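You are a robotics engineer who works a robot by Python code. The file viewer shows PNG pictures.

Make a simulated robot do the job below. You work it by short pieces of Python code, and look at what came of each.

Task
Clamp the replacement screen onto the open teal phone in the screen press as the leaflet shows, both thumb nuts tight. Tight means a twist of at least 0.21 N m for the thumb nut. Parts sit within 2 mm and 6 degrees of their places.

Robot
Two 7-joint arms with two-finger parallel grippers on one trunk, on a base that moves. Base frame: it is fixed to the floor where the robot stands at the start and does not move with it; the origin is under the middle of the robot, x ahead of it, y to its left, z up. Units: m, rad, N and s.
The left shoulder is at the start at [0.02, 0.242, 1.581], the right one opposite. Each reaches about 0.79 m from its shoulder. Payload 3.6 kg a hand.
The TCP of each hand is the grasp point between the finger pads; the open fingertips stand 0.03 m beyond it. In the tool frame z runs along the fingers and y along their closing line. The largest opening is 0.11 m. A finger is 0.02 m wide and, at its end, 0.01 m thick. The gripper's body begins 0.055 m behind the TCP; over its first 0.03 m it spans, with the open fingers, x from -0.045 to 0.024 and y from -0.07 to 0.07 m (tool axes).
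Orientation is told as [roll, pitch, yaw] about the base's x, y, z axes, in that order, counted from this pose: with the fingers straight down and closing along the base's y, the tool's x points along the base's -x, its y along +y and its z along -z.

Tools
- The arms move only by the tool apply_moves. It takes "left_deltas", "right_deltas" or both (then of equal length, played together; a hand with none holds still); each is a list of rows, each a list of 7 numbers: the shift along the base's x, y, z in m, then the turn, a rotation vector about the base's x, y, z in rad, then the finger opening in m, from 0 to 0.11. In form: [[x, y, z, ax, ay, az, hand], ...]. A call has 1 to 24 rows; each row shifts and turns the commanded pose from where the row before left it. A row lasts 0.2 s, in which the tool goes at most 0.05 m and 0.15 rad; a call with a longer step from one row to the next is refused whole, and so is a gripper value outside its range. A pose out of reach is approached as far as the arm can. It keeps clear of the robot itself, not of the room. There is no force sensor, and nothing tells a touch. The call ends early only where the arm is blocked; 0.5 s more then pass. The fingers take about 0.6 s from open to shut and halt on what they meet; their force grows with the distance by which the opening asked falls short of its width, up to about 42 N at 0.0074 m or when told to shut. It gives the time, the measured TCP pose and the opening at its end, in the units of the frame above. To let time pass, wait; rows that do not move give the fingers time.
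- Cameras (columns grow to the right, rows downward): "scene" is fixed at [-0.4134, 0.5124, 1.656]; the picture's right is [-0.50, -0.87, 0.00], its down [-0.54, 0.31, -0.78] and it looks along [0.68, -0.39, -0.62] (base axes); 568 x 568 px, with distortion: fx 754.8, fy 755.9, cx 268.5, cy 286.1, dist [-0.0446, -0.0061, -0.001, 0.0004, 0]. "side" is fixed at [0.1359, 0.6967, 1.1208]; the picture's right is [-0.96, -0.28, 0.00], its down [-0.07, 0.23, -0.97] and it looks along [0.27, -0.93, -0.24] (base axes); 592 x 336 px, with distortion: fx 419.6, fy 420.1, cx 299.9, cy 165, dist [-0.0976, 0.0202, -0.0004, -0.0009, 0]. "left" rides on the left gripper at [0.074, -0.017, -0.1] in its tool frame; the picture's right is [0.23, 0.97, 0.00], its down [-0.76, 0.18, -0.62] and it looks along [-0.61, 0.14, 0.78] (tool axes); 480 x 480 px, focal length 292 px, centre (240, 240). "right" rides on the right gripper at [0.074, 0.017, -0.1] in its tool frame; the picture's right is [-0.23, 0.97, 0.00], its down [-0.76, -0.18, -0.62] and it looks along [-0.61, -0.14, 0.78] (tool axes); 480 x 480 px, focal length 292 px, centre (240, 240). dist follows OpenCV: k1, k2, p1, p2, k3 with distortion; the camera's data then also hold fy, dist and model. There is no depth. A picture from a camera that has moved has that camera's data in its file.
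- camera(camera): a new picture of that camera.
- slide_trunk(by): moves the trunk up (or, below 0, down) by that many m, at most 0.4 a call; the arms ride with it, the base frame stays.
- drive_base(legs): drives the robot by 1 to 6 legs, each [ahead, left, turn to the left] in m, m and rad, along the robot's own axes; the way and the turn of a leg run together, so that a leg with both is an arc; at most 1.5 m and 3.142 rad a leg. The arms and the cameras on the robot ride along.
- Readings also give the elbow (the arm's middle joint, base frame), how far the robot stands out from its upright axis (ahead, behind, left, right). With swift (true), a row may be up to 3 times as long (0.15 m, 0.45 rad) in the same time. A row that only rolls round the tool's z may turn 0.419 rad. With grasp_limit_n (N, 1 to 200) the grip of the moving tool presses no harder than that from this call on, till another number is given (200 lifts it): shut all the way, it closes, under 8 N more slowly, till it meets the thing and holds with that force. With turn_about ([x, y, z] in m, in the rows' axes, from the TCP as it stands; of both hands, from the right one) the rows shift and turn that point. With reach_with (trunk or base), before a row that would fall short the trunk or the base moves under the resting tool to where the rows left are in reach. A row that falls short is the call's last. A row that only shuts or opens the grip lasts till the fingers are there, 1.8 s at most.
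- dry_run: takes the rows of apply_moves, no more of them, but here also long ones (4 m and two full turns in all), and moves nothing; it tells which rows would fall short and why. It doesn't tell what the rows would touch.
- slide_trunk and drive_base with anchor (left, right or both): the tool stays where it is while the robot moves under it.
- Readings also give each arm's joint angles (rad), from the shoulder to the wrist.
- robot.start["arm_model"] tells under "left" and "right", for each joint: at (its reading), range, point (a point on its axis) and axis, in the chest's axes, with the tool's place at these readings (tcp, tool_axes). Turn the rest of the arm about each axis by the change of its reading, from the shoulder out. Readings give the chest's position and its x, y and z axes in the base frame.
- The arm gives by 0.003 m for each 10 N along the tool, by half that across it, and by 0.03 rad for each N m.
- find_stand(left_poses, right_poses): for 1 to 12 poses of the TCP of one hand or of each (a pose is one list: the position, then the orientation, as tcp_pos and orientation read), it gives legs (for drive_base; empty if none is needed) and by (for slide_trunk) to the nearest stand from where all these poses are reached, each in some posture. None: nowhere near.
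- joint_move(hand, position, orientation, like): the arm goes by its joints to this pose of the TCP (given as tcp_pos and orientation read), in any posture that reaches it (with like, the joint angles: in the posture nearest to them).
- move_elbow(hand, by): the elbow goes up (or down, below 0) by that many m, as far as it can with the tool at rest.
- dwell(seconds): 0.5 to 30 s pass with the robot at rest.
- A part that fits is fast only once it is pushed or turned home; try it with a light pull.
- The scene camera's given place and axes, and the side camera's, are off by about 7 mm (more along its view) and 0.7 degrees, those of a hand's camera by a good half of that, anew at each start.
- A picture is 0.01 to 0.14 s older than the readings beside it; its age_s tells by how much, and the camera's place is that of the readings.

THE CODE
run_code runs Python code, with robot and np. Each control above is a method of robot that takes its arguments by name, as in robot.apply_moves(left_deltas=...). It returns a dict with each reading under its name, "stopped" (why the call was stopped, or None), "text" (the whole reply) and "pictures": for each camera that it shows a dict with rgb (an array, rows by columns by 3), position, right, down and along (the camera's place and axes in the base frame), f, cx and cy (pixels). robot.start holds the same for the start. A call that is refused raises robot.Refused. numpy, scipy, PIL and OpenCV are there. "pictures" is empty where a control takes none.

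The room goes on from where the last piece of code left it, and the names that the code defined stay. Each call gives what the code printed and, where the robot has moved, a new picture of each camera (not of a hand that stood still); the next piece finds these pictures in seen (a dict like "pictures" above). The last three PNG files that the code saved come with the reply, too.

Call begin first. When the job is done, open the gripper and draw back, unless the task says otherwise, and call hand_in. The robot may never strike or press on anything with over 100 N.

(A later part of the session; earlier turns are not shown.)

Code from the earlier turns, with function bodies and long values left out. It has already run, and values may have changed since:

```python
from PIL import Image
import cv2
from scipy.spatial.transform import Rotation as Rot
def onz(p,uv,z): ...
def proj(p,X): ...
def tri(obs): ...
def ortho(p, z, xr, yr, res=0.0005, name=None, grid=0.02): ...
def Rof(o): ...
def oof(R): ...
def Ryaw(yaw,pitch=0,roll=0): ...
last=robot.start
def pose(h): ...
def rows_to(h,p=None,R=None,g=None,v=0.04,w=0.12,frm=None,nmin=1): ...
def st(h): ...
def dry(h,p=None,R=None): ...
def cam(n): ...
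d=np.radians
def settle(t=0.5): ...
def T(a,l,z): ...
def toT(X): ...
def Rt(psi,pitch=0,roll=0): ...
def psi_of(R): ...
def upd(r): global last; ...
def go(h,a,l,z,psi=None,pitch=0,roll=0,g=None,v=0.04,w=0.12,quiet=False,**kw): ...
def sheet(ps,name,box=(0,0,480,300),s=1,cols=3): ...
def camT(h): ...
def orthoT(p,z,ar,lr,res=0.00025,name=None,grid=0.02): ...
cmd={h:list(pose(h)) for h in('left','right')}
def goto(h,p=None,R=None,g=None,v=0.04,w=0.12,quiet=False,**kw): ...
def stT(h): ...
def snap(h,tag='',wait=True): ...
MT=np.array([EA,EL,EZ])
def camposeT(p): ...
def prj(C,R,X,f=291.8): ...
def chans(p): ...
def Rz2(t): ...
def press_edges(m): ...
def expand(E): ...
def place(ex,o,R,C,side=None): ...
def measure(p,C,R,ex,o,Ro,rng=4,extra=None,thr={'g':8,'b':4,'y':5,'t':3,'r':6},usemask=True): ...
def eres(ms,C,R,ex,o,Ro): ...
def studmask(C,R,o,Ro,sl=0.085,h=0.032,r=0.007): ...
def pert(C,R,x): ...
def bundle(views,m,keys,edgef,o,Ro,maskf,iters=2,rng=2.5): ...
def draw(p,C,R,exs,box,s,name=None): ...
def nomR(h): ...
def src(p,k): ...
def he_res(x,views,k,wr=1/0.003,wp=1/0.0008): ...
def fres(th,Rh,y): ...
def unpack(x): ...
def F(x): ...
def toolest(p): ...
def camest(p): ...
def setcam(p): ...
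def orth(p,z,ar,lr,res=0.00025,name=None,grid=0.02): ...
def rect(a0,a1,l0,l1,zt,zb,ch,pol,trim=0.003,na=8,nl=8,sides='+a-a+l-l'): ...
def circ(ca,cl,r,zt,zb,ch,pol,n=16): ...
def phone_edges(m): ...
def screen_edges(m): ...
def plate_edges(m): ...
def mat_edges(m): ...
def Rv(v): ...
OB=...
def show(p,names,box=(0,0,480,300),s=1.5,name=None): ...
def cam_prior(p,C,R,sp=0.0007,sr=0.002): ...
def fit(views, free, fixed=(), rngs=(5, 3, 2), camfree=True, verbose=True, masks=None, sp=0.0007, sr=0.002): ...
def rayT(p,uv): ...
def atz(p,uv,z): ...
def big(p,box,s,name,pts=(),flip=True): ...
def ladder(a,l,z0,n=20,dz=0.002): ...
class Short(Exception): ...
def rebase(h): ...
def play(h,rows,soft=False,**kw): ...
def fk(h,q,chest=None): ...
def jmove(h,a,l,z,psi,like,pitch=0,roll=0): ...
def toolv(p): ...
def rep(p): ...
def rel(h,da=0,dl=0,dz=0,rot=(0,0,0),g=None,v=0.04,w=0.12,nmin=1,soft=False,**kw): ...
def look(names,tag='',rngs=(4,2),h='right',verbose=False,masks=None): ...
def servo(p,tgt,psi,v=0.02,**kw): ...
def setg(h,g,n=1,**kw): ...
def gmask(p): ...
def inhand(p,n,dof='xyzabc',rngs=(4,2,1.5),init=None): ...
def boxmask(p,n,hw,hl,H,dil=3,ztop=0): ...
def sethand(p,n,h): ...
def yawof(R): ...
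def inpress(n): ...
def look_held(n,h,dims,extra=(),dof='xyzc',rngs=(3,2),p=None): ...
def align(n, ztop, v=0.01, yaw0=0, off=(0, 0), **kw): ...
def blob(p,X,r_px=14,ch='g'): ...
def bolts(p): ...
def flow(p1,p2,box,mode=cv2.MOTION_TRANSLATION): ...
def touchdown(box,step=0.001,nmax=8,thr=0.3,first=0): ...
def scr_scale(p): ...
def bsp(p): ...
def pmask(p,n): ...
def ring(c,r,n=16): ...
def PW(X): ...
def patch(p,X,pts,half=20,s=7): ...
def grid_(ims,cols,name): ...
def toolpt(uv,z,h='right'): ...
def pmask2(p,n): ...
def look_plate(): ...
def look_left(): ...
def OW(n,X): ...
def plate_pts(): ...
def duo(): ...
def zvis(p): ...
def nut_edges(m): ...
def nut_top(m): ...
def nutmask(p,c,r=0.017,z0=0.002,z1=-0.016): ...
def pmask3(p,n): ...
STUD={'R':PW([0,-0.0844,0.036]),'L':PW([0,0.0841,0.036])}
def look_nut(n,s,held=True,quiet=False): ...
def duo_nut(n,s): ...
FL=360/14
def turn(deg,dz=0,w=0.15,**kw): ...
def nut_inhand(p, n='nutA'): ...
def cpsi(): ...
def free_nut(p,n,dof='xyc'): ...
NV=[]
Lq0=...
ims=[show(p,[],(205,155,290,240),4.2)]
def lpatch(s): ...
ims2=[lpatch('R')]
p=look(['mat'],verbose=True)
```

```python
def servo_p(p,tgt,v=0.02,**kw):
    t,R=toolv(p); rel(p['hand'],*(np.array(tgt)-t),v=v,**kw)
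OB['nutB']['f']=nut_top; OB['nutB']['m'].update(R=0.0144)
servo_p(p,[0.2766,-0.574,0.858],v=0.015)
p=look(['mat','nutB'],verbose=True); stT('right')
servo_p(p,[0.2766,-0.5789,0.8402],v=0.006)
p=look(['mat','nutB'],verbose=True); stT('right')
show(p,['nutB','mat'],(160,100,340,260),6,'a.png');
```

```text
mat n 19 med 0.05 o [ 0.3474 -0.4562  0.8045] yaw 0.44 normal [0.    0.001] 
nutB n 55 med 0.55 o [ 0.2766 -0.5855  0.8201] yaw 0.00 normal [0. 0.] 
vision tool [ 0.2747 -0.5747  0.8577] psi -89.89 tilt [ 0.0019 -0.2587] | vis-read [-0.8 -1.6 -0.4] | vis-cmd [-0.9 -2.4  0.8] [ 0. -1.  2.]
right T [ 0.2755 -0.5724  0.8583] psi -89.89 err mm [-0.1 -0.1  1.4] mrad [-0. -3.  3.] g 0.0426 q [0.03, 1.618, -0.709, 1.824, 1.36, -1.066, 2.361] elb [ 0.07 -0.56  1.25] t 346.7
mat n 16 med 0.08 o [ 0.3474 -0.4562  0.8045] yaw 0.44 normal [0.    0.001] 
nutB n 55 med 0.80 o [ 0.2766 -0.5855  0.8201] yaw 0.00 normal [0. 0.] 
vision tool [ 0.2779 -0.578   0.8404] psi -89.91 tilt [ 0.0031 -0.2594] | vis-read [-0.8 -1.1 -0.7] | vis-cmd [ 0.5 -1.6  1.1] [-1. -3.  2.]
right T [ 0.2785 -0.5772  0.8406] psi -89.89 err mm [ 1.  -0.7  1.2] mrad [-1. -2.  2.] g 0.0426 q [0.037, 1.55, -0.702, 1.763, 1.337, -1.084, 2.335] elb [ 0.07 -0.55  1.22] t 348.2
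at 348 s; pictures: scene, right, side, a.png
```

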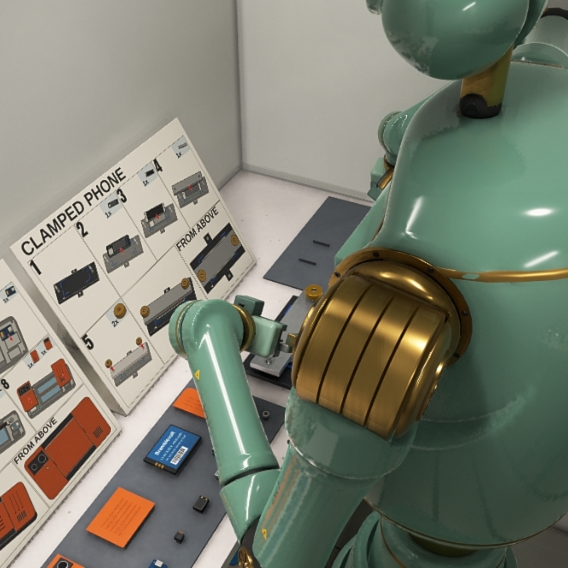

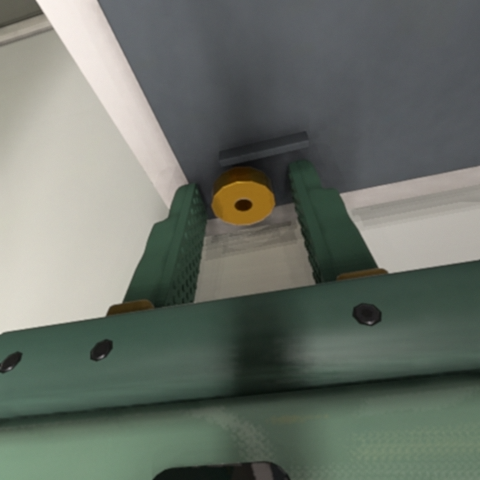

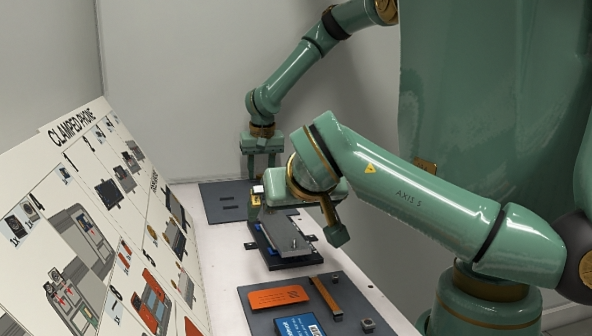

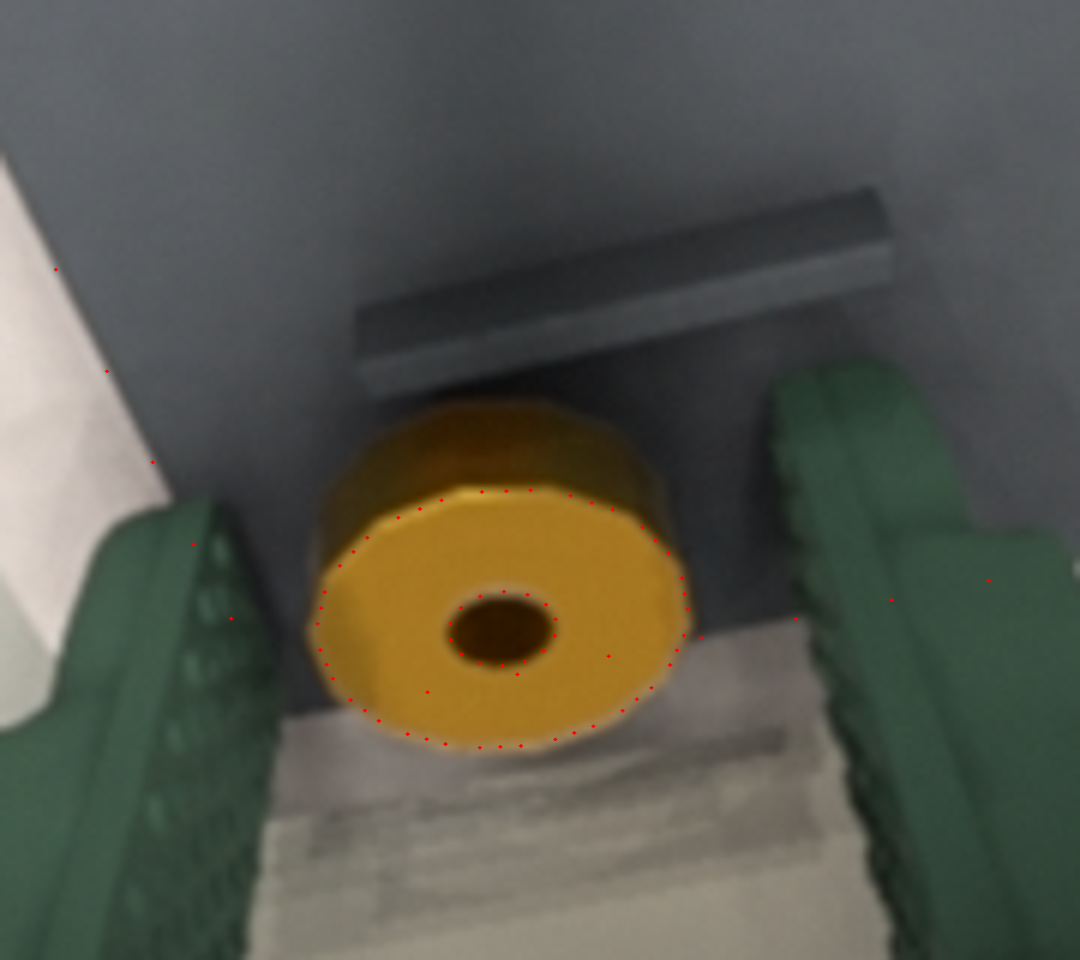

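```python
rel('right',da=-0.0012,dl=-0.0004)
setg('right',0.0,grasp_limit_n=15)
g0=snap('right','held'); zc=cmd['right'][0][2]
rel('right',dz=0.022,dl=0.003,v=0.006)
g1=snap('right','held'); print('in-hand shift',flow(g0,g1,(228,190,264,222)),last['right_gripper_width'])
go('right',0.342,-0.465,zc+0.022,-90,-15,v=0.02)
go('right',0.342,-0.465,zc+0.003,-90,-15,v=0.005)
p=look(['mat'],verbose=True); print('in-hand shift',flow(g0,p,(228,190,264,222)))
```

```text
grip 0.0294
in-hand shift [-0.0263 -0.0518] 0.0294
right T [ 0.3437 -0.4655  0.8631] psi -89.89 err mm [ 1.7 -0.5  1.7] mrad [-1. -1.  2.] g 0.0294 q [0.29, 1.237, -0.637, 1.909, 1.405, -1.728, 2.677] elb [ 0.09 -0.53  1.14] t 354.4
right T [ 0.3418 -0.4643  0.8442] psi -89.89 err mm [-0.2  0.7  1.8] mrad [-1. -1.  2.] g 0.0294 q [0.274, 1.199, -0.651, 1.868, 1.349, -1.689, 2.651] elb [ 0.09 -0.53  1.13] t 355.5
mat n 27 med 0.09 o [ 0.3474 -0.4562  0.8045] yaw 0.44 normal [0.    0.001] 
vision tool [ 0.3425 -0.4655  0.8444] psi -89.92 tilt [ 0.0009 -0.2577] | vis-read [0.1 0.  0.4] | vis-cmd [ 0.5 -0.5  2. ] [ 1. -0.  2.]
in-hand shift [-0.0602 -0.1849]
at 356 s; pictures: scene, right, side
```

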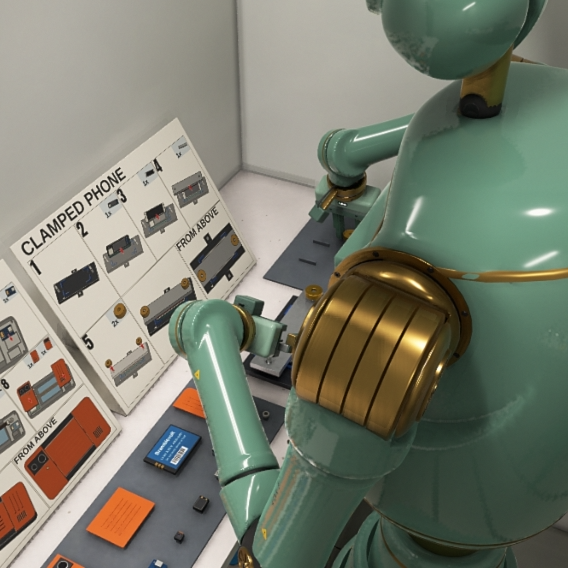

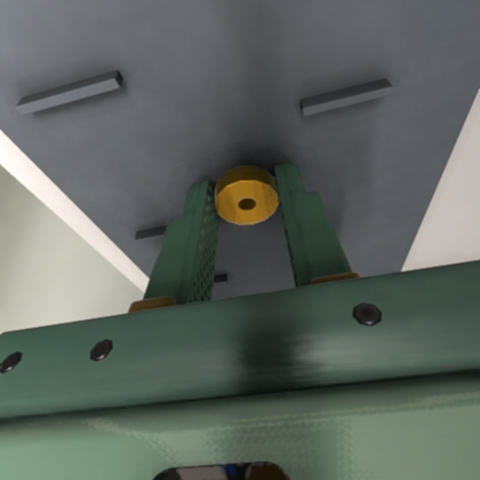

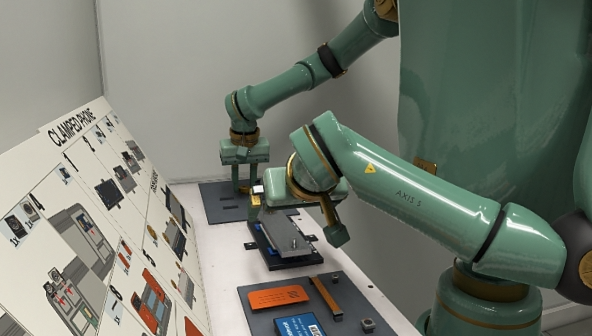

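```python
rel('right',dz=-0.0042,v=0.0015); settle(); stT('right')
setg('right',0.044)
rel('right',dz=0.025,dl=0.003,v=0.01)
go('right',0.342,-0.472,0.87,0,quiet=True)
OB['nutB']['o']=np.array([0.3425,-0.4725,0.8203]); OB['nutB']['R']=Rz2(d(3))
n1=setcam(snap('right','nutB'))
go('right',0.342,-0.472,0.858,67.5)
n2=setcam(snap('right','nutB'))
fit([n1,n2],{'nutB':('xy',[])},['mat'],rngs=(5,3))
fit([n1,n2],{'nutB':('xyc',[])},['mat'],rngs=(2,1.5)); rep(n2)
Image.fromarray(np.hstack([show(n,['nutB'],(180,100,320,240),5) for n in(n1,n2)])).save('a.png')
```

```text
right T [ 0.3412 -0.4651  0.8415] psi -89.89 err mm [-0.8 -0.1  3.3] mrad [-3. -1.  2.] g 0.0294 q [0.271, 1.192, -0.654, 1.859, 1.337, -1.684, 2.648] elb [ 0.09 -0.52  1.13] t 357.3
grip 0.0443
right T [ 0.3418 -0.4718  0.8582] psi 67.50 err mm [-0.2  0.2  0.2] mrad [ 5.  4. -0.] g 0.0443 q [0.218, 1.312, -0.56, 1.784, 1.628, -1.447, -0.41] elb [ 0.08 -0.54  1.16] t 364.9
nutB n 112 med 0.32 o [ 0.3417 -0.4745  0.8203] yaw 3.00 normal [0. 0.] 
mat n 52 med 0.06 o [ 0.3474 -0.4562  0.8045] yaw 0.44 normal [0.    0.001] 
nutB n 112 med 0.31 o [ 0.3417 -0.4746  0.8203] yaw 2.09 normal [0. 0.] 
mat n 52 med 0.06 o [ 0.3474 -0.4562  0.8045] yaw 0.44 normal [0.    0.001] 
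vision tool [ 0.3435 -0.4726  0.8593] psi 67.25 tilt [-0.002   0.0048] | vis-read [ 0.3 -0.1  0.8] | vis-cmd [ 1.5 -0.6  1.3] [ 5.  2. -4.]
at 365 s; pictures: scene, right, side, a.png
```

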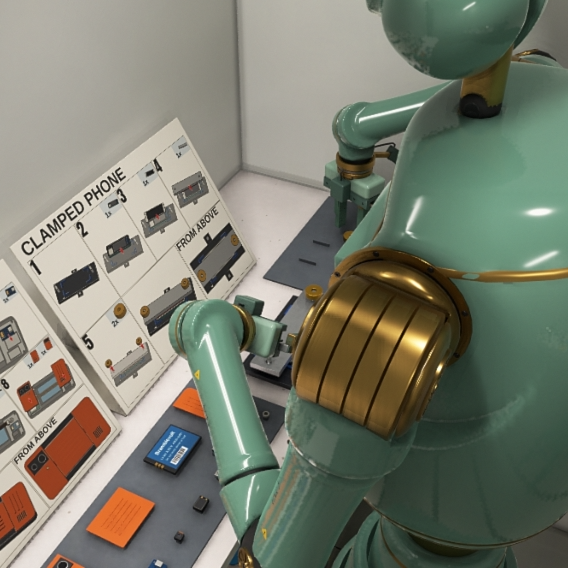

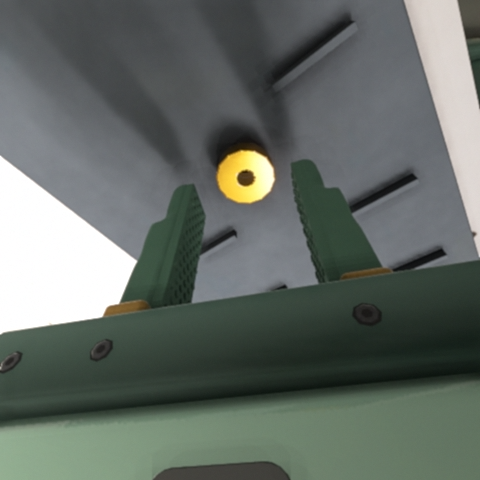

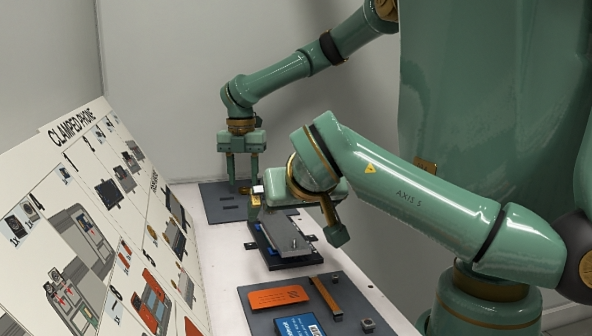

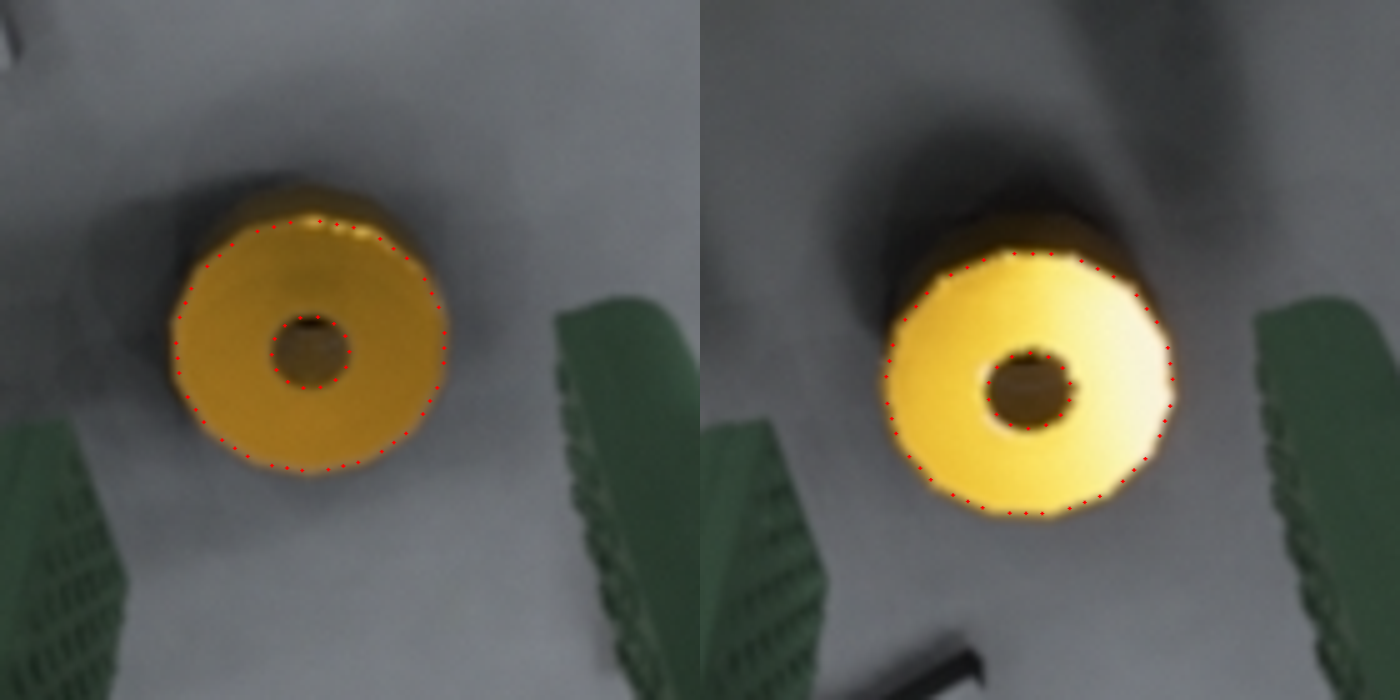

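```python
o=OB['nutB']['o'].copy()
servo_p(n2,[o[0],o[1],0.8407],v=0.008)
p=look(['mat','nutB']); servo_p(p,[o[0],o[1],0.8407])
p=look(['mat','nutB']); t,R=toolv(p); Hn=(R.T@(OB['nutB']['o']-t),R.T@OB['nutB']['R']); print(Hn[0])
setg('right',0.0,grasp_limit_n=15)
rel('right',dz=0.012,v=0.004)
p=setcam(snap('right','held')); Hn=inhand(p,'nutB','xyc',init=Hn,rngs=(2,1.5)); print(p['g'])
rel('right',dz=0.05,v=0.02)
r=robot.dry_run(left_deltas=rows_to('left',T(0.33,0.06,0.905),Rt(-90,-52),None,1,3,frm=cmd['left'])); print(r['text'])
```

```text
vision tool [ 0.3419 -0.4745  0.8407] psi 67.26 tilt [-0.0023  0.0048] | vis-read [-0.4  0.6 -0.3] | vis-cmd [ 1.7 -0.6  1.3] [ 5.  2. -4.]
vision tool [ 0.3407 -0.4742  0.8403] psi 67.26 tilt [-0.0025  0.0037] | vis-read [-0.  -0.1 -0.3] | vis-cmd [ 0.7 -0.3  0.9] [ 4.  2. -4.]
[-0.     -0.0011  0.02  ]
grip 0.0272
nutB in hand [ 0.14  0.22 19.99] axes [-0.0025  0.0037 -1.    ] [-0.9106  0.4133  0.0038]
0.0272
every row is in reach
at 372 s; pictures: scene, right, side
```

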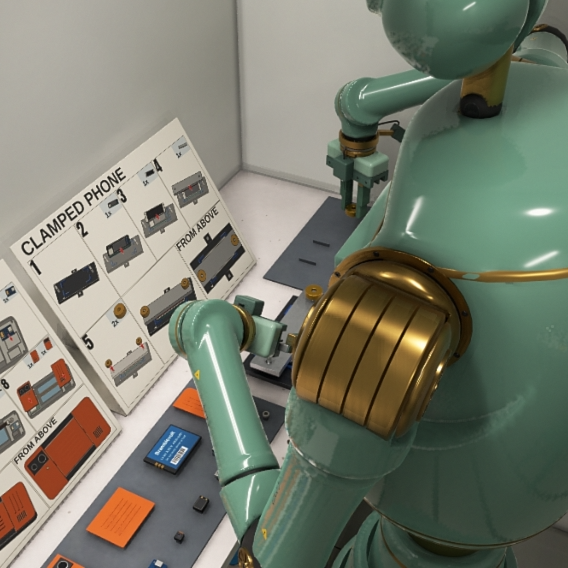

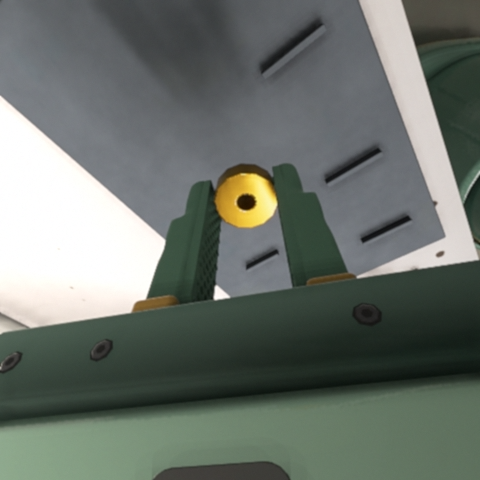

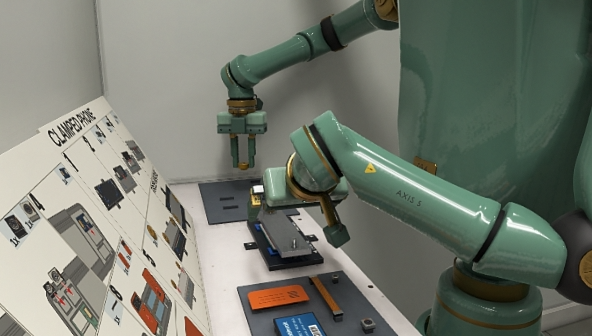

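```python
go('left',0.33,0.06,0.905,-90,-52,v=0.03)
go('right',0.33,-0.25,0.912,135,v=0.03,quiet=True)
go('right',0.3227,-0.094,0.905,180,v=0.03,quiet=True)
go('right',0.3227,-0.094,0.890,180,v=0.01)
NUTS=['nutA','nutB']
p=look_nut('nutB','L')
e=OB['nutB']['o']-STUD['L']; rel('right',-e[0],-e[1],0.018-e[2],v=0.003)
p=look_nut('nutB','L'); q=look_left(); duo_nut('nutB','L')
```

```text
left T [0.3284 0.0614 0.9057] psi -90.01 err mm [-1.6  1.4  0.7] mrad [ 3. -3.  4.] g 0.1101 q [0.12, 0.471, -0.457, 2.086, 1.609, -1.527, -0.476] elb [0.09 0.37 0.97] t 373.7
right T [ 0.3234 -0.0946  0.8908] psi -179.91 err mm [ 0.7 -0.6  0.8] mrad [-1. -7.  2.] g 0.0272 q [0.689, 0.456, -1.114, 2.094, 1.672, -2.396, -0.951] elb [ 0.22 -0.36  1.02] t 379.0
press n 49 med 0.13 o [ 0.3233 -0.178   0.8109] yaw 0.43 normal [0. 0.] 
tool-stud mm [ 0.54 -1.53 44.62] psi -180.06 tilt [-0.0027 -0.004 ] vis-cmd [ 0.5 -1.4  1.5] [-4.  3. -1.] | nut-stud [ 0.62 -1.83 24.63] q7 -0.948 g 0.0272
press n 48 med 0.29 o [ 0.3233 -0.178   0.8109] yaw 0.43 normal [0. 0.] 
tool-stud mm [-0.24  0.26 38.06] psi -180.04 tilt [-0.0043 -0.0041] vis-cmd [ 0.3 -1.4  1.6] [-4.  4. -1.] | nut-stud [-0.19 -0.04 18.07] q7 -0.97 g 0.0272
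at 381 s; pictures: scene, right, left, side, a.png
```

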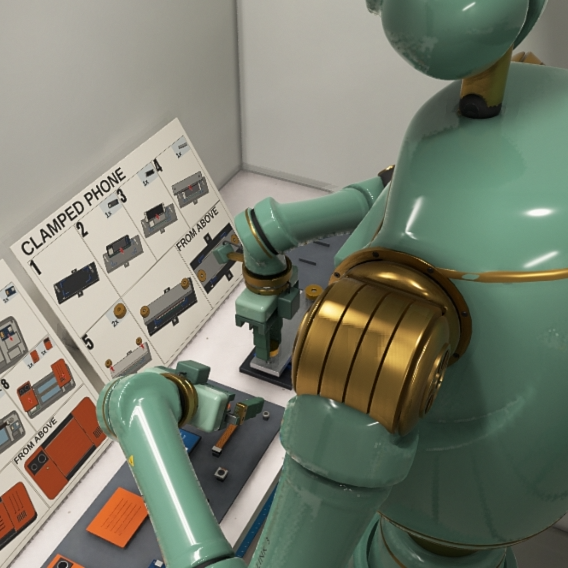

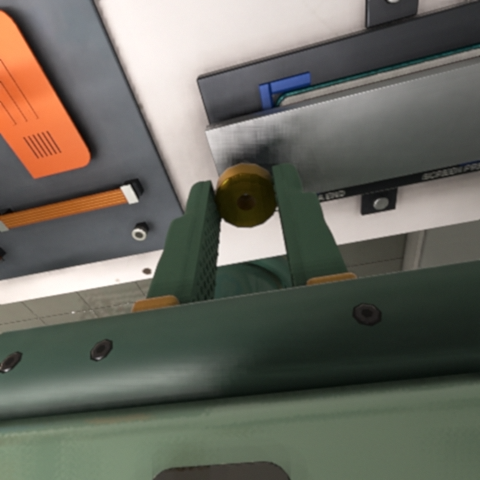

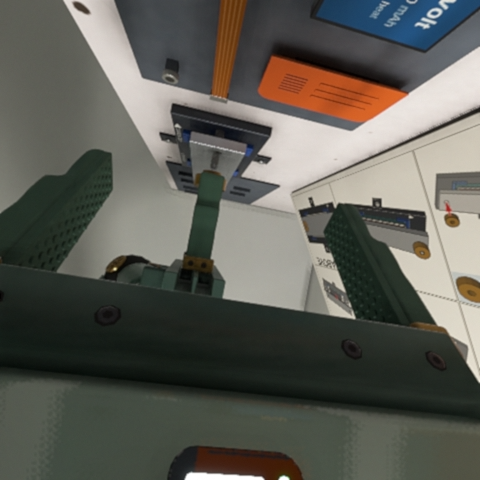

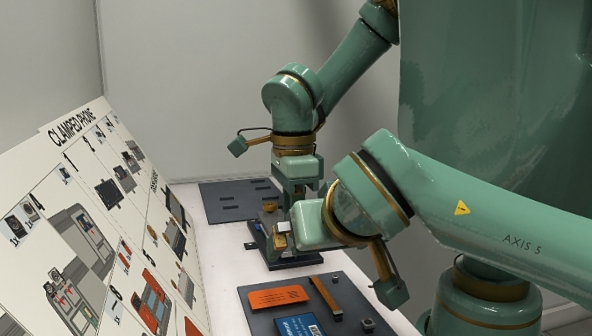

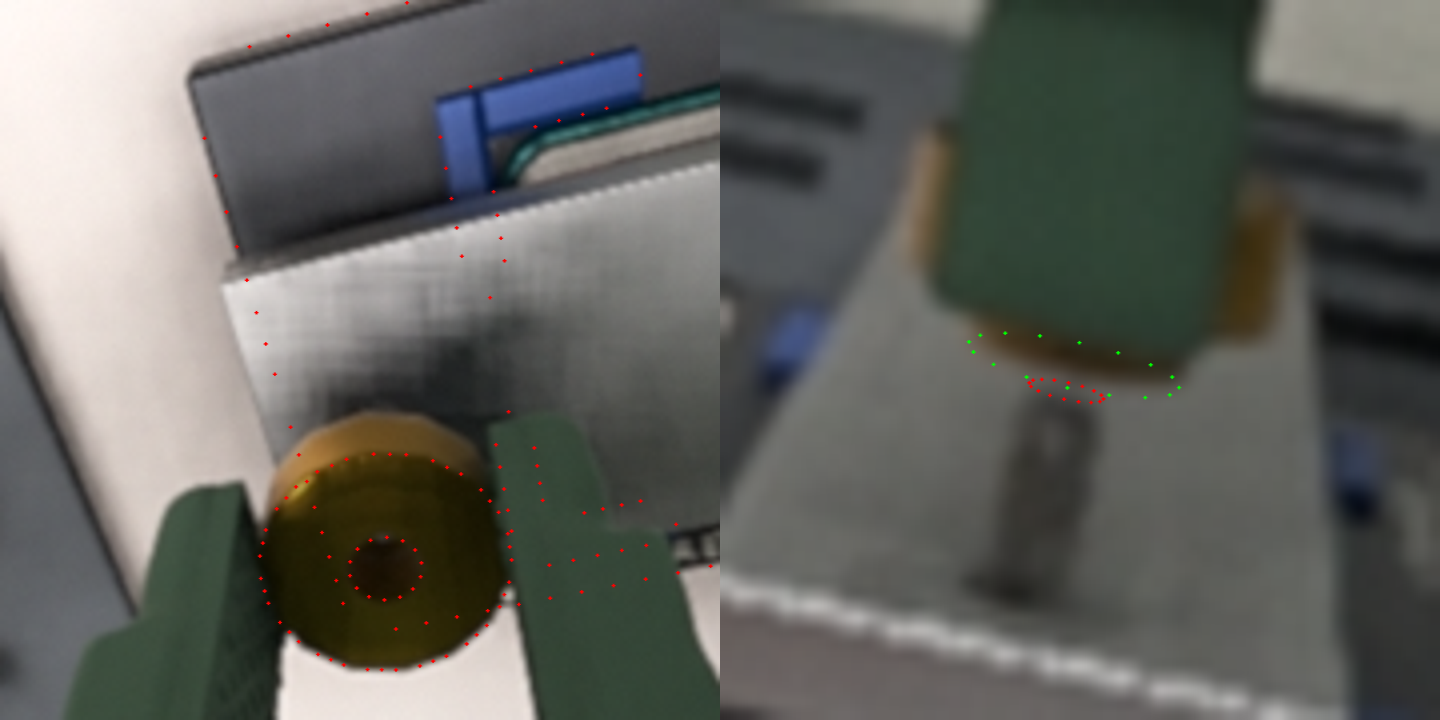

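```python
rel('right',da=0.0007)
for k in range(12):
    rel('right',dz=-0.0015 if k<8 else -0.001); p=look_nut('nutB','L',quiet=True); z1=zvis(p)
    lag=z1[2]-cmd['right'][0][2]; print('>> cmd %.4f'%cmd['right'][0][2],z1,'lag %.2f'%(lag*1000))
    if lag>0.003: break
q=look_left(); duo_nut('nutB','L')
```

```text
tool-stud mm [ 1.31  0.77 36.35] psi -180.04 tilt [-0.0028 -0.0034] vis-cmd [ 1.2 -0.9  1.4] [-3.  3. -1.] | nut-stud [ 1.4   0.48 16.36] q7 -0.984 g 0.0272
>> cmd 0.8819 [ 0.3239 -0.0932  0.883 ] lag 1.17
tool-stud mm [ 1.02  0.19 35.07] psi -180.06 tilt [-0.0023 -0.0036] vis-cmd [ 0.9 -1.5  1.6] [-4.  2. -1.] | nut-stud [ 1.11 -0.1  15.08] q7 -0.988 g 0.0272
>> cmd 0.8804 [ 0.3237 -0.0936  0.8819] lag 1.58
tool-stud mm [ 0.9   0.27 33.77] psi -180.04 tilt [-0.0031 -0.0045] vis-cmd [ 0.8 -1.4  1.8] [-4.  3. -1.] | nut-stud [ 0.98 -0.04 13.78] q7 -0.993 g 0.0272
>> cmd 0.8789 [ 0.3235 -0.0935  0.8811] lag 2.21
tool-stud mm [ 0.63  0.62 32.58] psi -180.06 tilt [-0.0031 -0.0054] vis-cmd [ 0.5 -1.1  2.1] [-5.  3. -1.] | nut-stud [ 0.71  0.29 12.59] q7 -0.995 g 0.0272
>> cmd 0.8774 [ 0.3232 -0.0933  0.8793] lag 1.94
tool-stud mm [ 0.69  0.3  30.5 ] psi -180.04 tilt [-0.0042 -0.004 ] vis-cmd [ 0.6 -1.4  1.5] [-4.  4. -1.] | nut-stud [ 0.75 -0.01 10.51] q7 -1.005 g 0.0272
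>> cmd 0.8759 [ 0.3233 -0.0934  0.8777] lag 1.79
tool-stud mm [ 0.85  0.41 29.62] psi -180.05 tilt [-0.0036 -0.0031] vis-cmd [ 0.7 -1.3  2.2] [-3.  4. -1.] | nut-stud [0.92 0.13 9.63] q7 -1.012 g 0.0272
>> cmd 0.8744 [ 0.3234 -0.0936  0.8763] lag 1.90
tool-stud mm [ 0.73  0.21 28.29] psi -180.04 tilt [-0.0035 -0.0034] vis-cmd [ 0.6 -1.5  2.3] [-3.  4. -1.] | nut-stud [ 0.8  -0.08  8.3 ] q7 -1.018 g 0.0272
>> cmd 0.8729 [ 0.3234 -0.0936  0.8752] lag 2.37
tool-stud mm [ 0.73  0.29 26.22] psi -180.05 tilt [-0.0031 -0.0036] vis-cmd [ 0.6 -1.4  1.8] [-4.  3. -1.] | nut-stud [ 0.81 -0.    6.23] q7 -1.028 g 0.0272
>> cmd 0.8714 [ 0.3233 -0.0935  0.8734] lag 2.02
tool-stud mm [ 0.68 -0.05 24.98] psi -180.05 tilt [-0.0037 -0.0041] vis-cmd [ 0.5 -1.7  1.5] [-4.  4. -1.] | nut-stud [ 0.74 -0.35  4.99] q7 -1.031 g 0.0272
>> cmd 0.8704 [ 0.3233 -0.0938  0.8724] lag 2.03
tool-stud mm [ 0.45 -0.16 23.66] psi -179.97 tilt [-0.0056 -0.0026] vis-cmd [ 0.3 -1.8  1.2] [-3.  6.  1.] | nut-stud [ 0.48 -0.43  3.66] q7 -1.044 g 0.0273
>> cmd 0.8694 [ 0.3231 -0.0939  0.8707] lag 1.32
tool-stud mm [ 0.46 -0.05 23.72] psi -179.97 tilt [-0.0056 -0.0037] vis-cmd [ 0.3 -1.7  2.3] [-4.  6.  1.] | nut-stud [ 0.49 -0.35  3.73] q7 -1.042 g 0.0273
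>> cmd 0.8684 [ 0.3231 -0.0939  0.8707] lag 2.34
tool-stud mm [ 0.47 -0.04 23.73] psi -179.97 tilt [-0.0055 -0.0038] vis-cmd [ 0.3 -1.7  3.3] [-4.  6.  1.] | nut-stud [ 0.5  -0.34  3.74] q7 -1.042 g 0.0273
>> cmd 0.8674 [ 0.3231 -0.0939  0.8707] lag 3.36
at 394 s; pictures: scene, right, side, a.png
```

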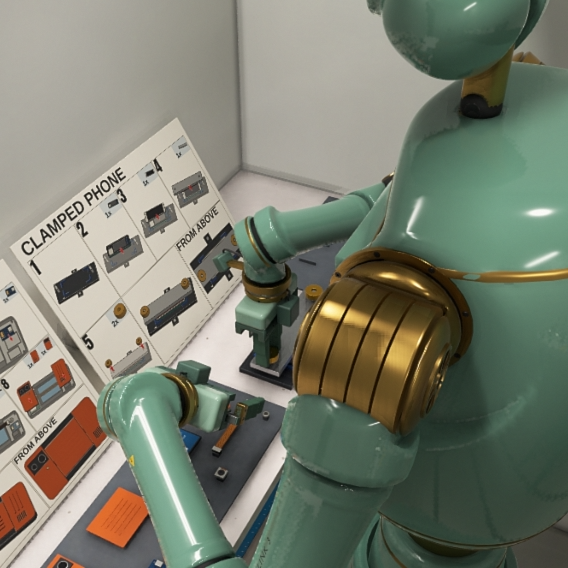

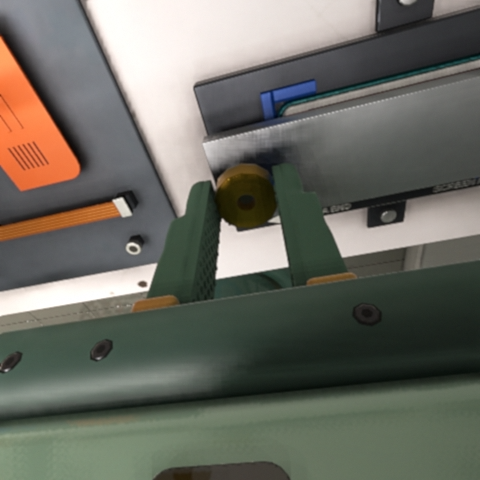

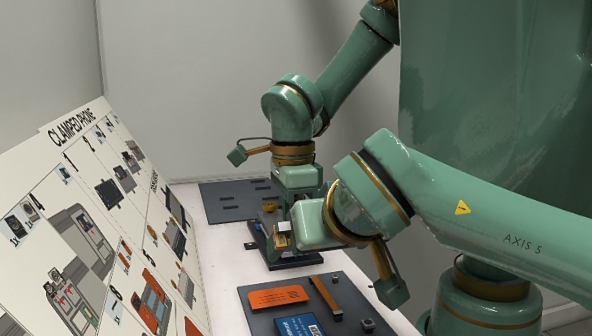

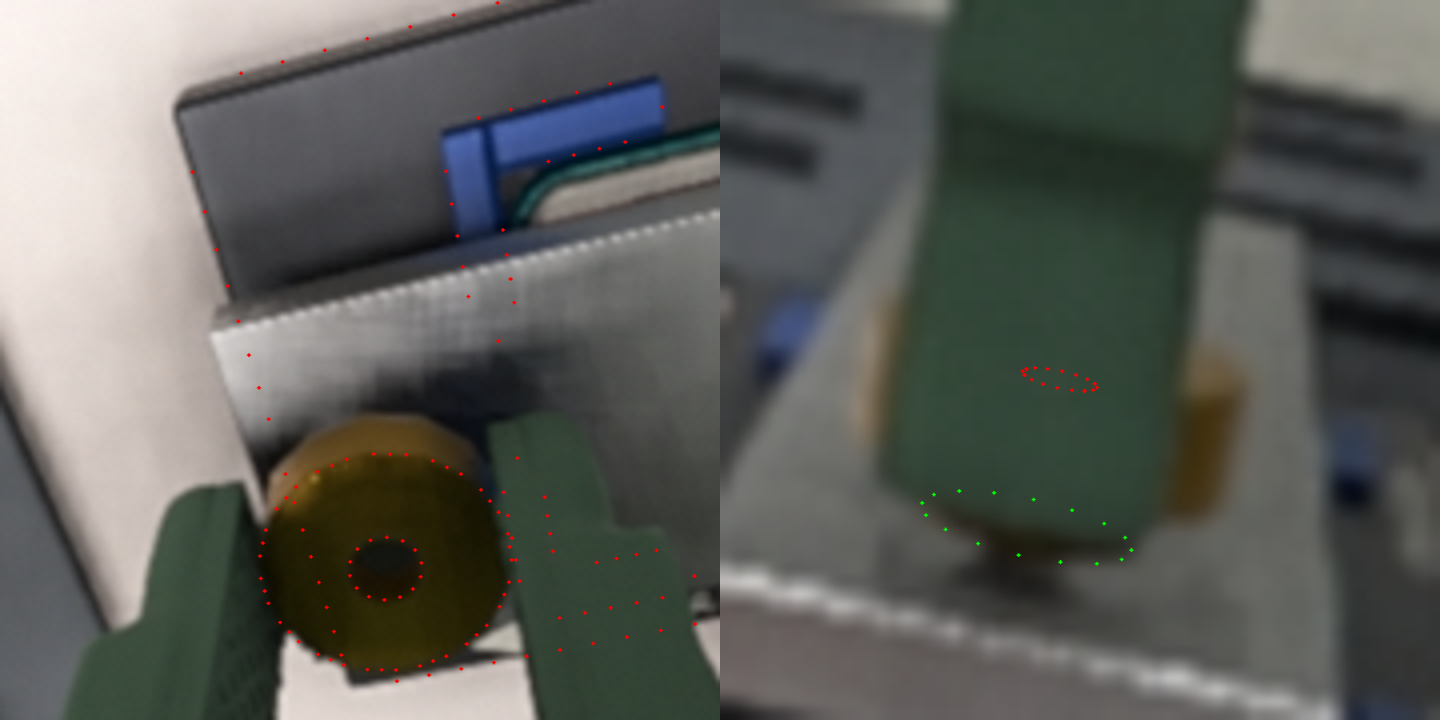

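```python
rel('right',dz=0.001)
ims=[];ims2=[]
for dg in(-45,-45,-45,-75):
    turn(dg,dz=0.00125*dg/360); p=look_nut('nutB','L',quiet=True); print('   zvis %.4f cmd %.4f'%(zvis(p)[2],cmd['right'][0][2]))
    ims.append(show(p,[],(205,155,290,240),4.2)); ims2.append(lpatch('L'))
grid_([cv2.resize(i,(357,357)) for i in ims]+ims2,4,'a.png')
```

```text
tool-stud mm [ 0.12 -0.58 23.45] psi 135.04 tilt [-0.0018 -0.0004] vis-cmd [-0.  -2.3  2.1] [-0.  2.  1.] | nut-stud [ 0.03 -0.84  3.45] q7 -0.258 g 0.0273
   zvis 0.8705 cmd 0.8682
tool-stud mm [ 0.2  -0.55 23.55] psi 90.03 tilt [-0.0029 -0.0042] vis-cmd [ 0.1 -2.2  2.4] [-4.  3.  0.] | nut-stud [-0.08 -0.77  3.56] q7 0.534 g 0.0273
   zvis 0.8705 cmd 0.8681
tool-stud mm [-0.52 -0.33 23.39] psi 45.20 tilt [-0.0037 -0.0037] vis-cmd [-0.7 -2.   2.4] [-4.  4.  3.] | nut-stud [-0.85 -0.35  3.4 ] q7 1.318 g 0.0273
   zvis 0.8704 cmd 0.8679
tool-stud mm [-0.07 -0.45 23.11] psi -30.11 tilt [-0.0035  0.0026] vis-cmd [-0.2 -2.1  2.4] [ 3.  4. -2.] | nut-stud [-0.15 -0.14  3.12] q7 2.623 g 0.0273
   zvis 0.8697 cmd 0.8676
at 403 s; pictures: scene, right, side, a.png
```

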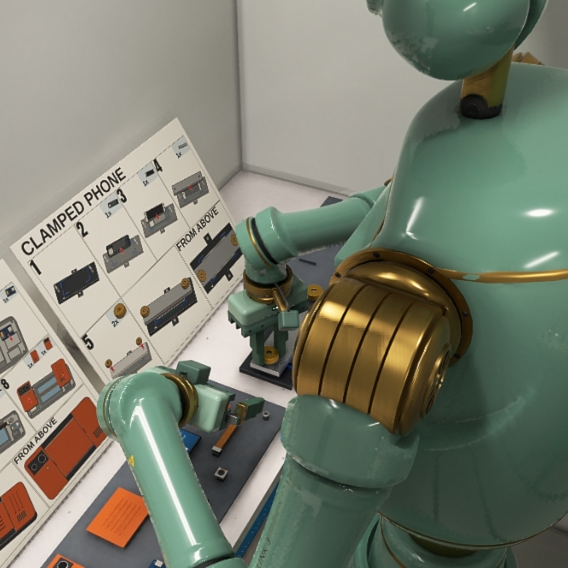

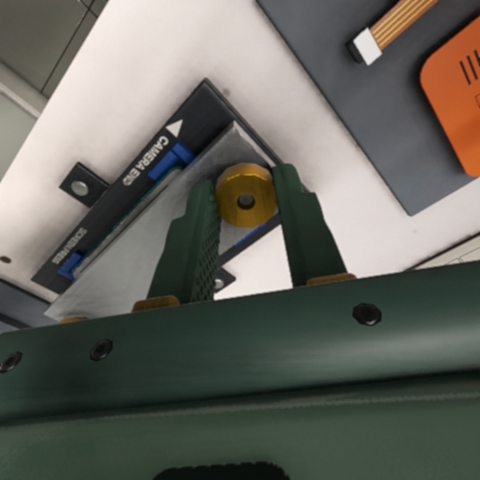

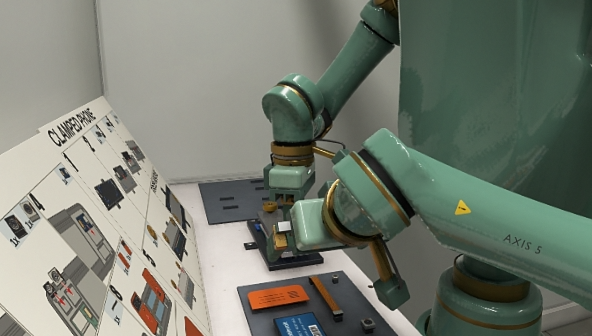

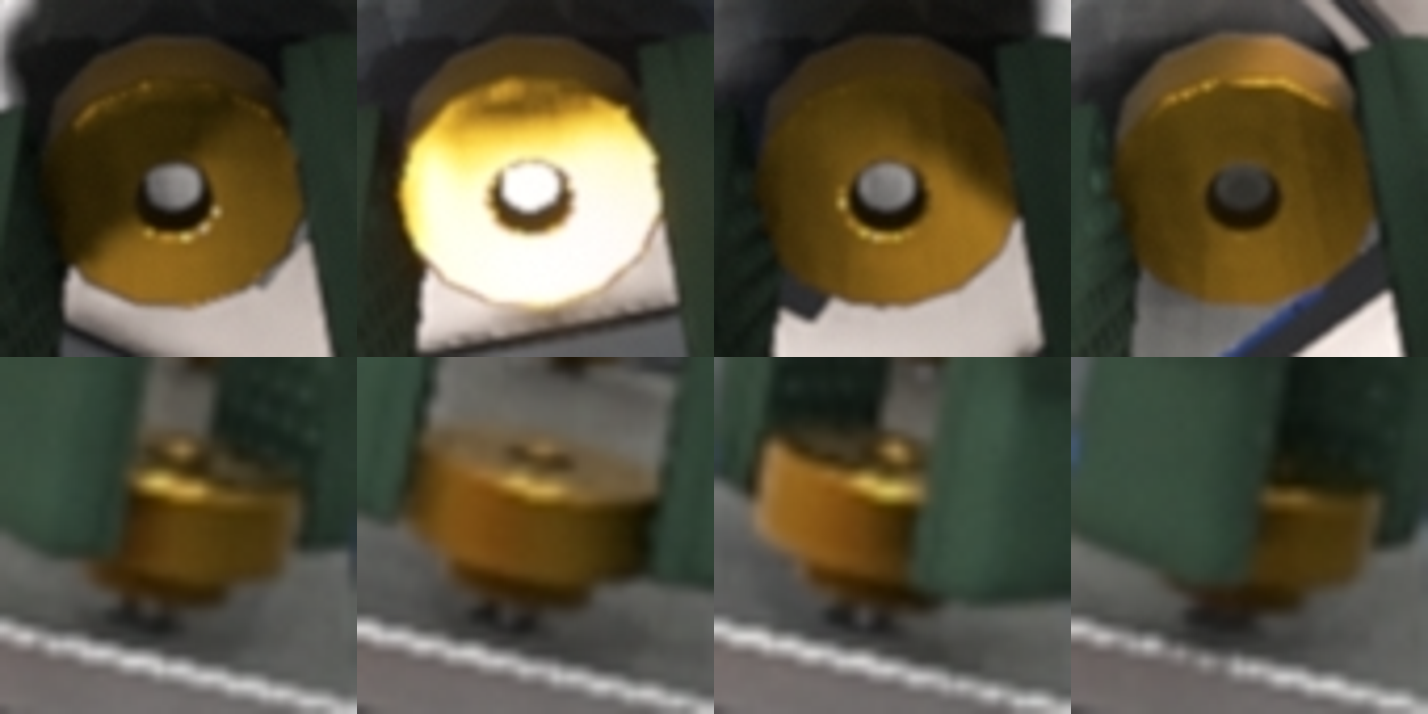

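```python
LOG=[]
def gauge(s,n,wait=True,tag=''):
    p=setcam(snap('right','g',wait))
    fit([p],{},['press'],rngs=(3,1.5),masks=pmask3,verbose=False,sp=0.002,sr=0.004)
    t,R=toolv(p); er=Rot.from_matrix(R@(MT@p['cR']).T).as_rotvec()*1000
    rd=Rot.from_matrix(toolest(p)[1]@(MT@p['cR']).T).as_rotvec()[2]*1000
    fkR=fk('right',p['q'],p['chest'])[1]; fe=Rot.from_matrix(fkR@(MT@p['cR']).T).as_rotvec()[2]*1000
    rec=dict(psi=cpsi()%360,lag=er[2],rd=rd,fk=fe,g=p['g'],e=(t-STUD[s])*1000,vc=(t-MT@p['cp'])*1000,q7=p['q'][6],p=p); LOG.append(rec)
    print(tag,'psi %.1f lag vis %.1f read %.1f fk %.1f | g %.4f | tool-stud'%(rec['psi'],er[2],rd,fe,p['g']),rec['e'].round(1),'vis-cmd',rec['vc'].round(1),'q7',rec['q7'])
    return rec
def regrip(deg,F,s,n,dz=0):
    setg('right',0.040)
    k=int(np.ceil(abs(deg)/170))
    for i in range(k): turn(deg/k,dz=dz/k)
    r=gauge(s,n,tag='open')
    setg('right',0.0,grasp_limit_n=F)
    return gauge(s,n,tag='shut')
rel('right',dz=0.0005)
r=regrip(315,5,'L','nutB')
for k in range(6):
    turn(-45,dz=-0.00125/8); r=gauge('L','nutB')
    if r['g']>0.0285 and k>0: break
grid_([cv2.resize(show(r['p'],[],(205,155,290,240),4.2),(357,357)),lpatch('L')],2,'a.png')
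```

```text
grip 0.0406
open psi 285.0 lag vis -3.8 read -3.8 fk -4.1 | g 0.0406 | tool-stud [ 2.1 -0.3 25.4] vis-cmd [ 1.9 -2.   4.2] q7 -2.862
grip 0.0277
shut psi 285.0 lag vis -3.4 read -3.0 fk -3.3 | g 0.0277 | tool-stud [ 0.3 -0.8 24.7] vis-cmd [ 0.2 -2.5  3.4] q7 -2.864
 psi 240.0 lag vis 5.9 read 5.6 fk 7.3 | g 0.0277 | tool-stud [-0.3 -0.8 23.7] vis-cmd [-0.4 -2.4  2.6] q7 -2.084
 psi 195.0 lag vis -1.1 read -1.7 fk -1.0 | g 0.0277 | tool-stud [ 0.2  0.3 24.6] vis-cmd [ 0.1 -1.4  3.7] q7 -1.3
 psi 150.0 lag vis 4.3 read 5.0 fk 4.4 | g 0.0277 | tool-stud [ 1.  -0.4 23.8] vis-cmd [ 0.9 -2.1  3.1] q7 -0.513
 psi 105.0 lag vis 0.1 read 0.4 fk -0.2 | g 0.0277 | tool-stud [ 0.2 -0.9 24.1] vis-cmd [ 0.1 -2.5  3.5] q7 0.265
 psi 60.0 lag vis 5.5 read 5.2 fk 6.1 | g 0.0277 | tool-stud [ 1.1  0.8 24. ] vis-cmd [ 1.  -0.9  3.5] q7 1.049
 psi 15.0 lag vis 6.4 read 0.5 fk -1.3 | g 0.0277 | tool-stud [ 0.7  0.6 23.2] vis-cmd [ 0.5 -1.   2.9] q7 1.833
at 427 s; pictures: scene, right, side, a.png
```

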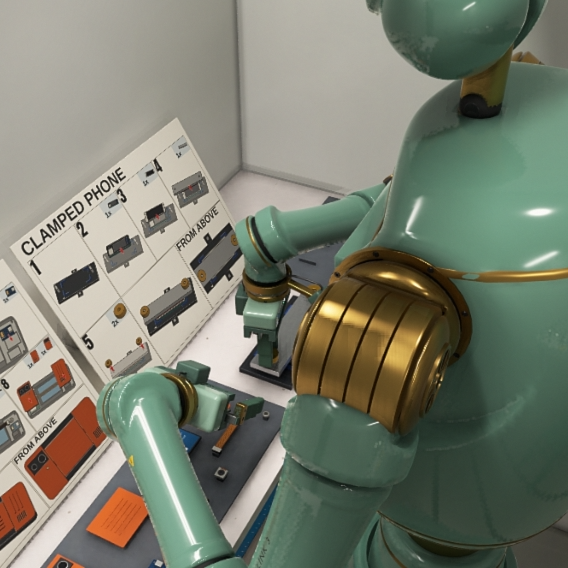

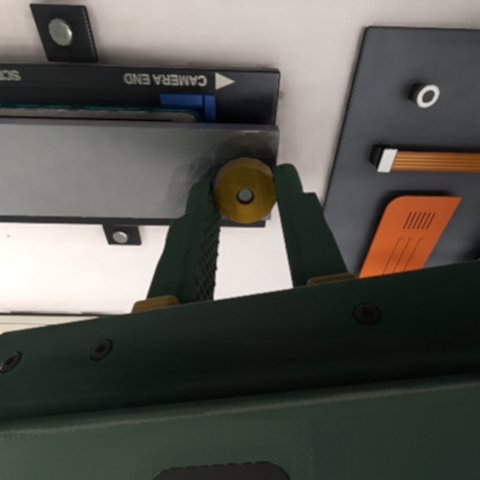

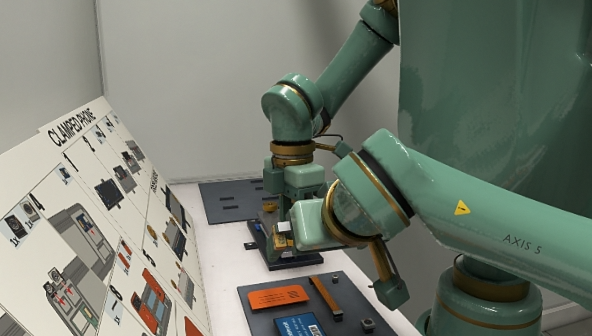

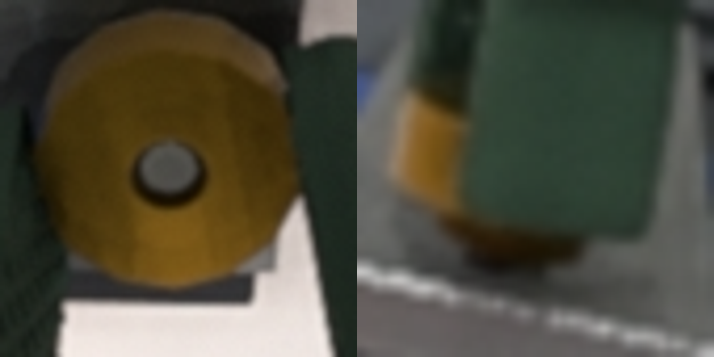

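```python
for k in range(10):
    turn(-1.5,w=0.009); r=gauge('L','nutB')
```

```text
psi 13.5 lag vis -0.5 read -0.6 fk -0.3 | g 0.0277 | tool-stud [ 0.9  1.9 26.4] vis-cmd [0.8 0.2 6.1] q7 1.868
 psi 12.0 lag vis 2.0 read 2.4 fk 5.0 | g 0.0277 | tool-stud [ 1.   1.9 26.6] vis-cmd [0.8 0.2 6.3] q7 1.888
 psi 10.5 lag vis -0.7 read 0.2 fk -1.1 | g 0.0277 | tool-stud [ 0.9  1.7 26.2] vis-cmd [0.8 0.  5.9] q7 1.915
 psi 9.0 lag vis 0.5 read 1.3 fk -0.4 | g 0.0277 | tool-stud [ 1.4  1.8 26.2] vis-cmd [1.3 0.1 5.9] q7 1.937
 psi 7.5 lag vis 12.5 read 6.5 fk 4.9 | g 0.0277 | tool-stud [ 1.6  0.5 23.5] vis-cmd [ 1.4 -1.1  3.2] q7 1.963
 psi 6.0 lag vis -1.7 read -1.5 fk -0.4 | g 0.0277 | tool-stud [ 1.3  1.8 26.5] vis-cmd [1.1 0.2 6.2] q7 1.998
 psi 4.5 lag vis 5.4 read 6.9 fk 5.0 | g 0.0277 | tool-stud [ 1.3  1.9 26.5] vis-cmd [1.2 0.2 6.2] q7 2.023
 psi 3.0 lag vis 2.8 read 2.8 fk 3.7 | g 0.0277 | tool-stud [ 1.4  1.7 26.5] vis-cmd [1.3 0.  6.2] q7 2.047
 psi 1.5 lag vis 3.6 read 3.0 fk 3.4 | g 0.0277 | tool-stud [ 1.5  1.4 26. ] vis-cmd [ 1.4 -0.3  5.7] q7 2.073
 psi 360.0 lag vis 5.4 read 6.4 fk 7.4 | g 0.0277 | tool-stud [ 1.5  1.8 26.5] vis-cmd [1.3 0.1 6.2] q7 2.098
at 441 s; pictures: scene, right, side
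```

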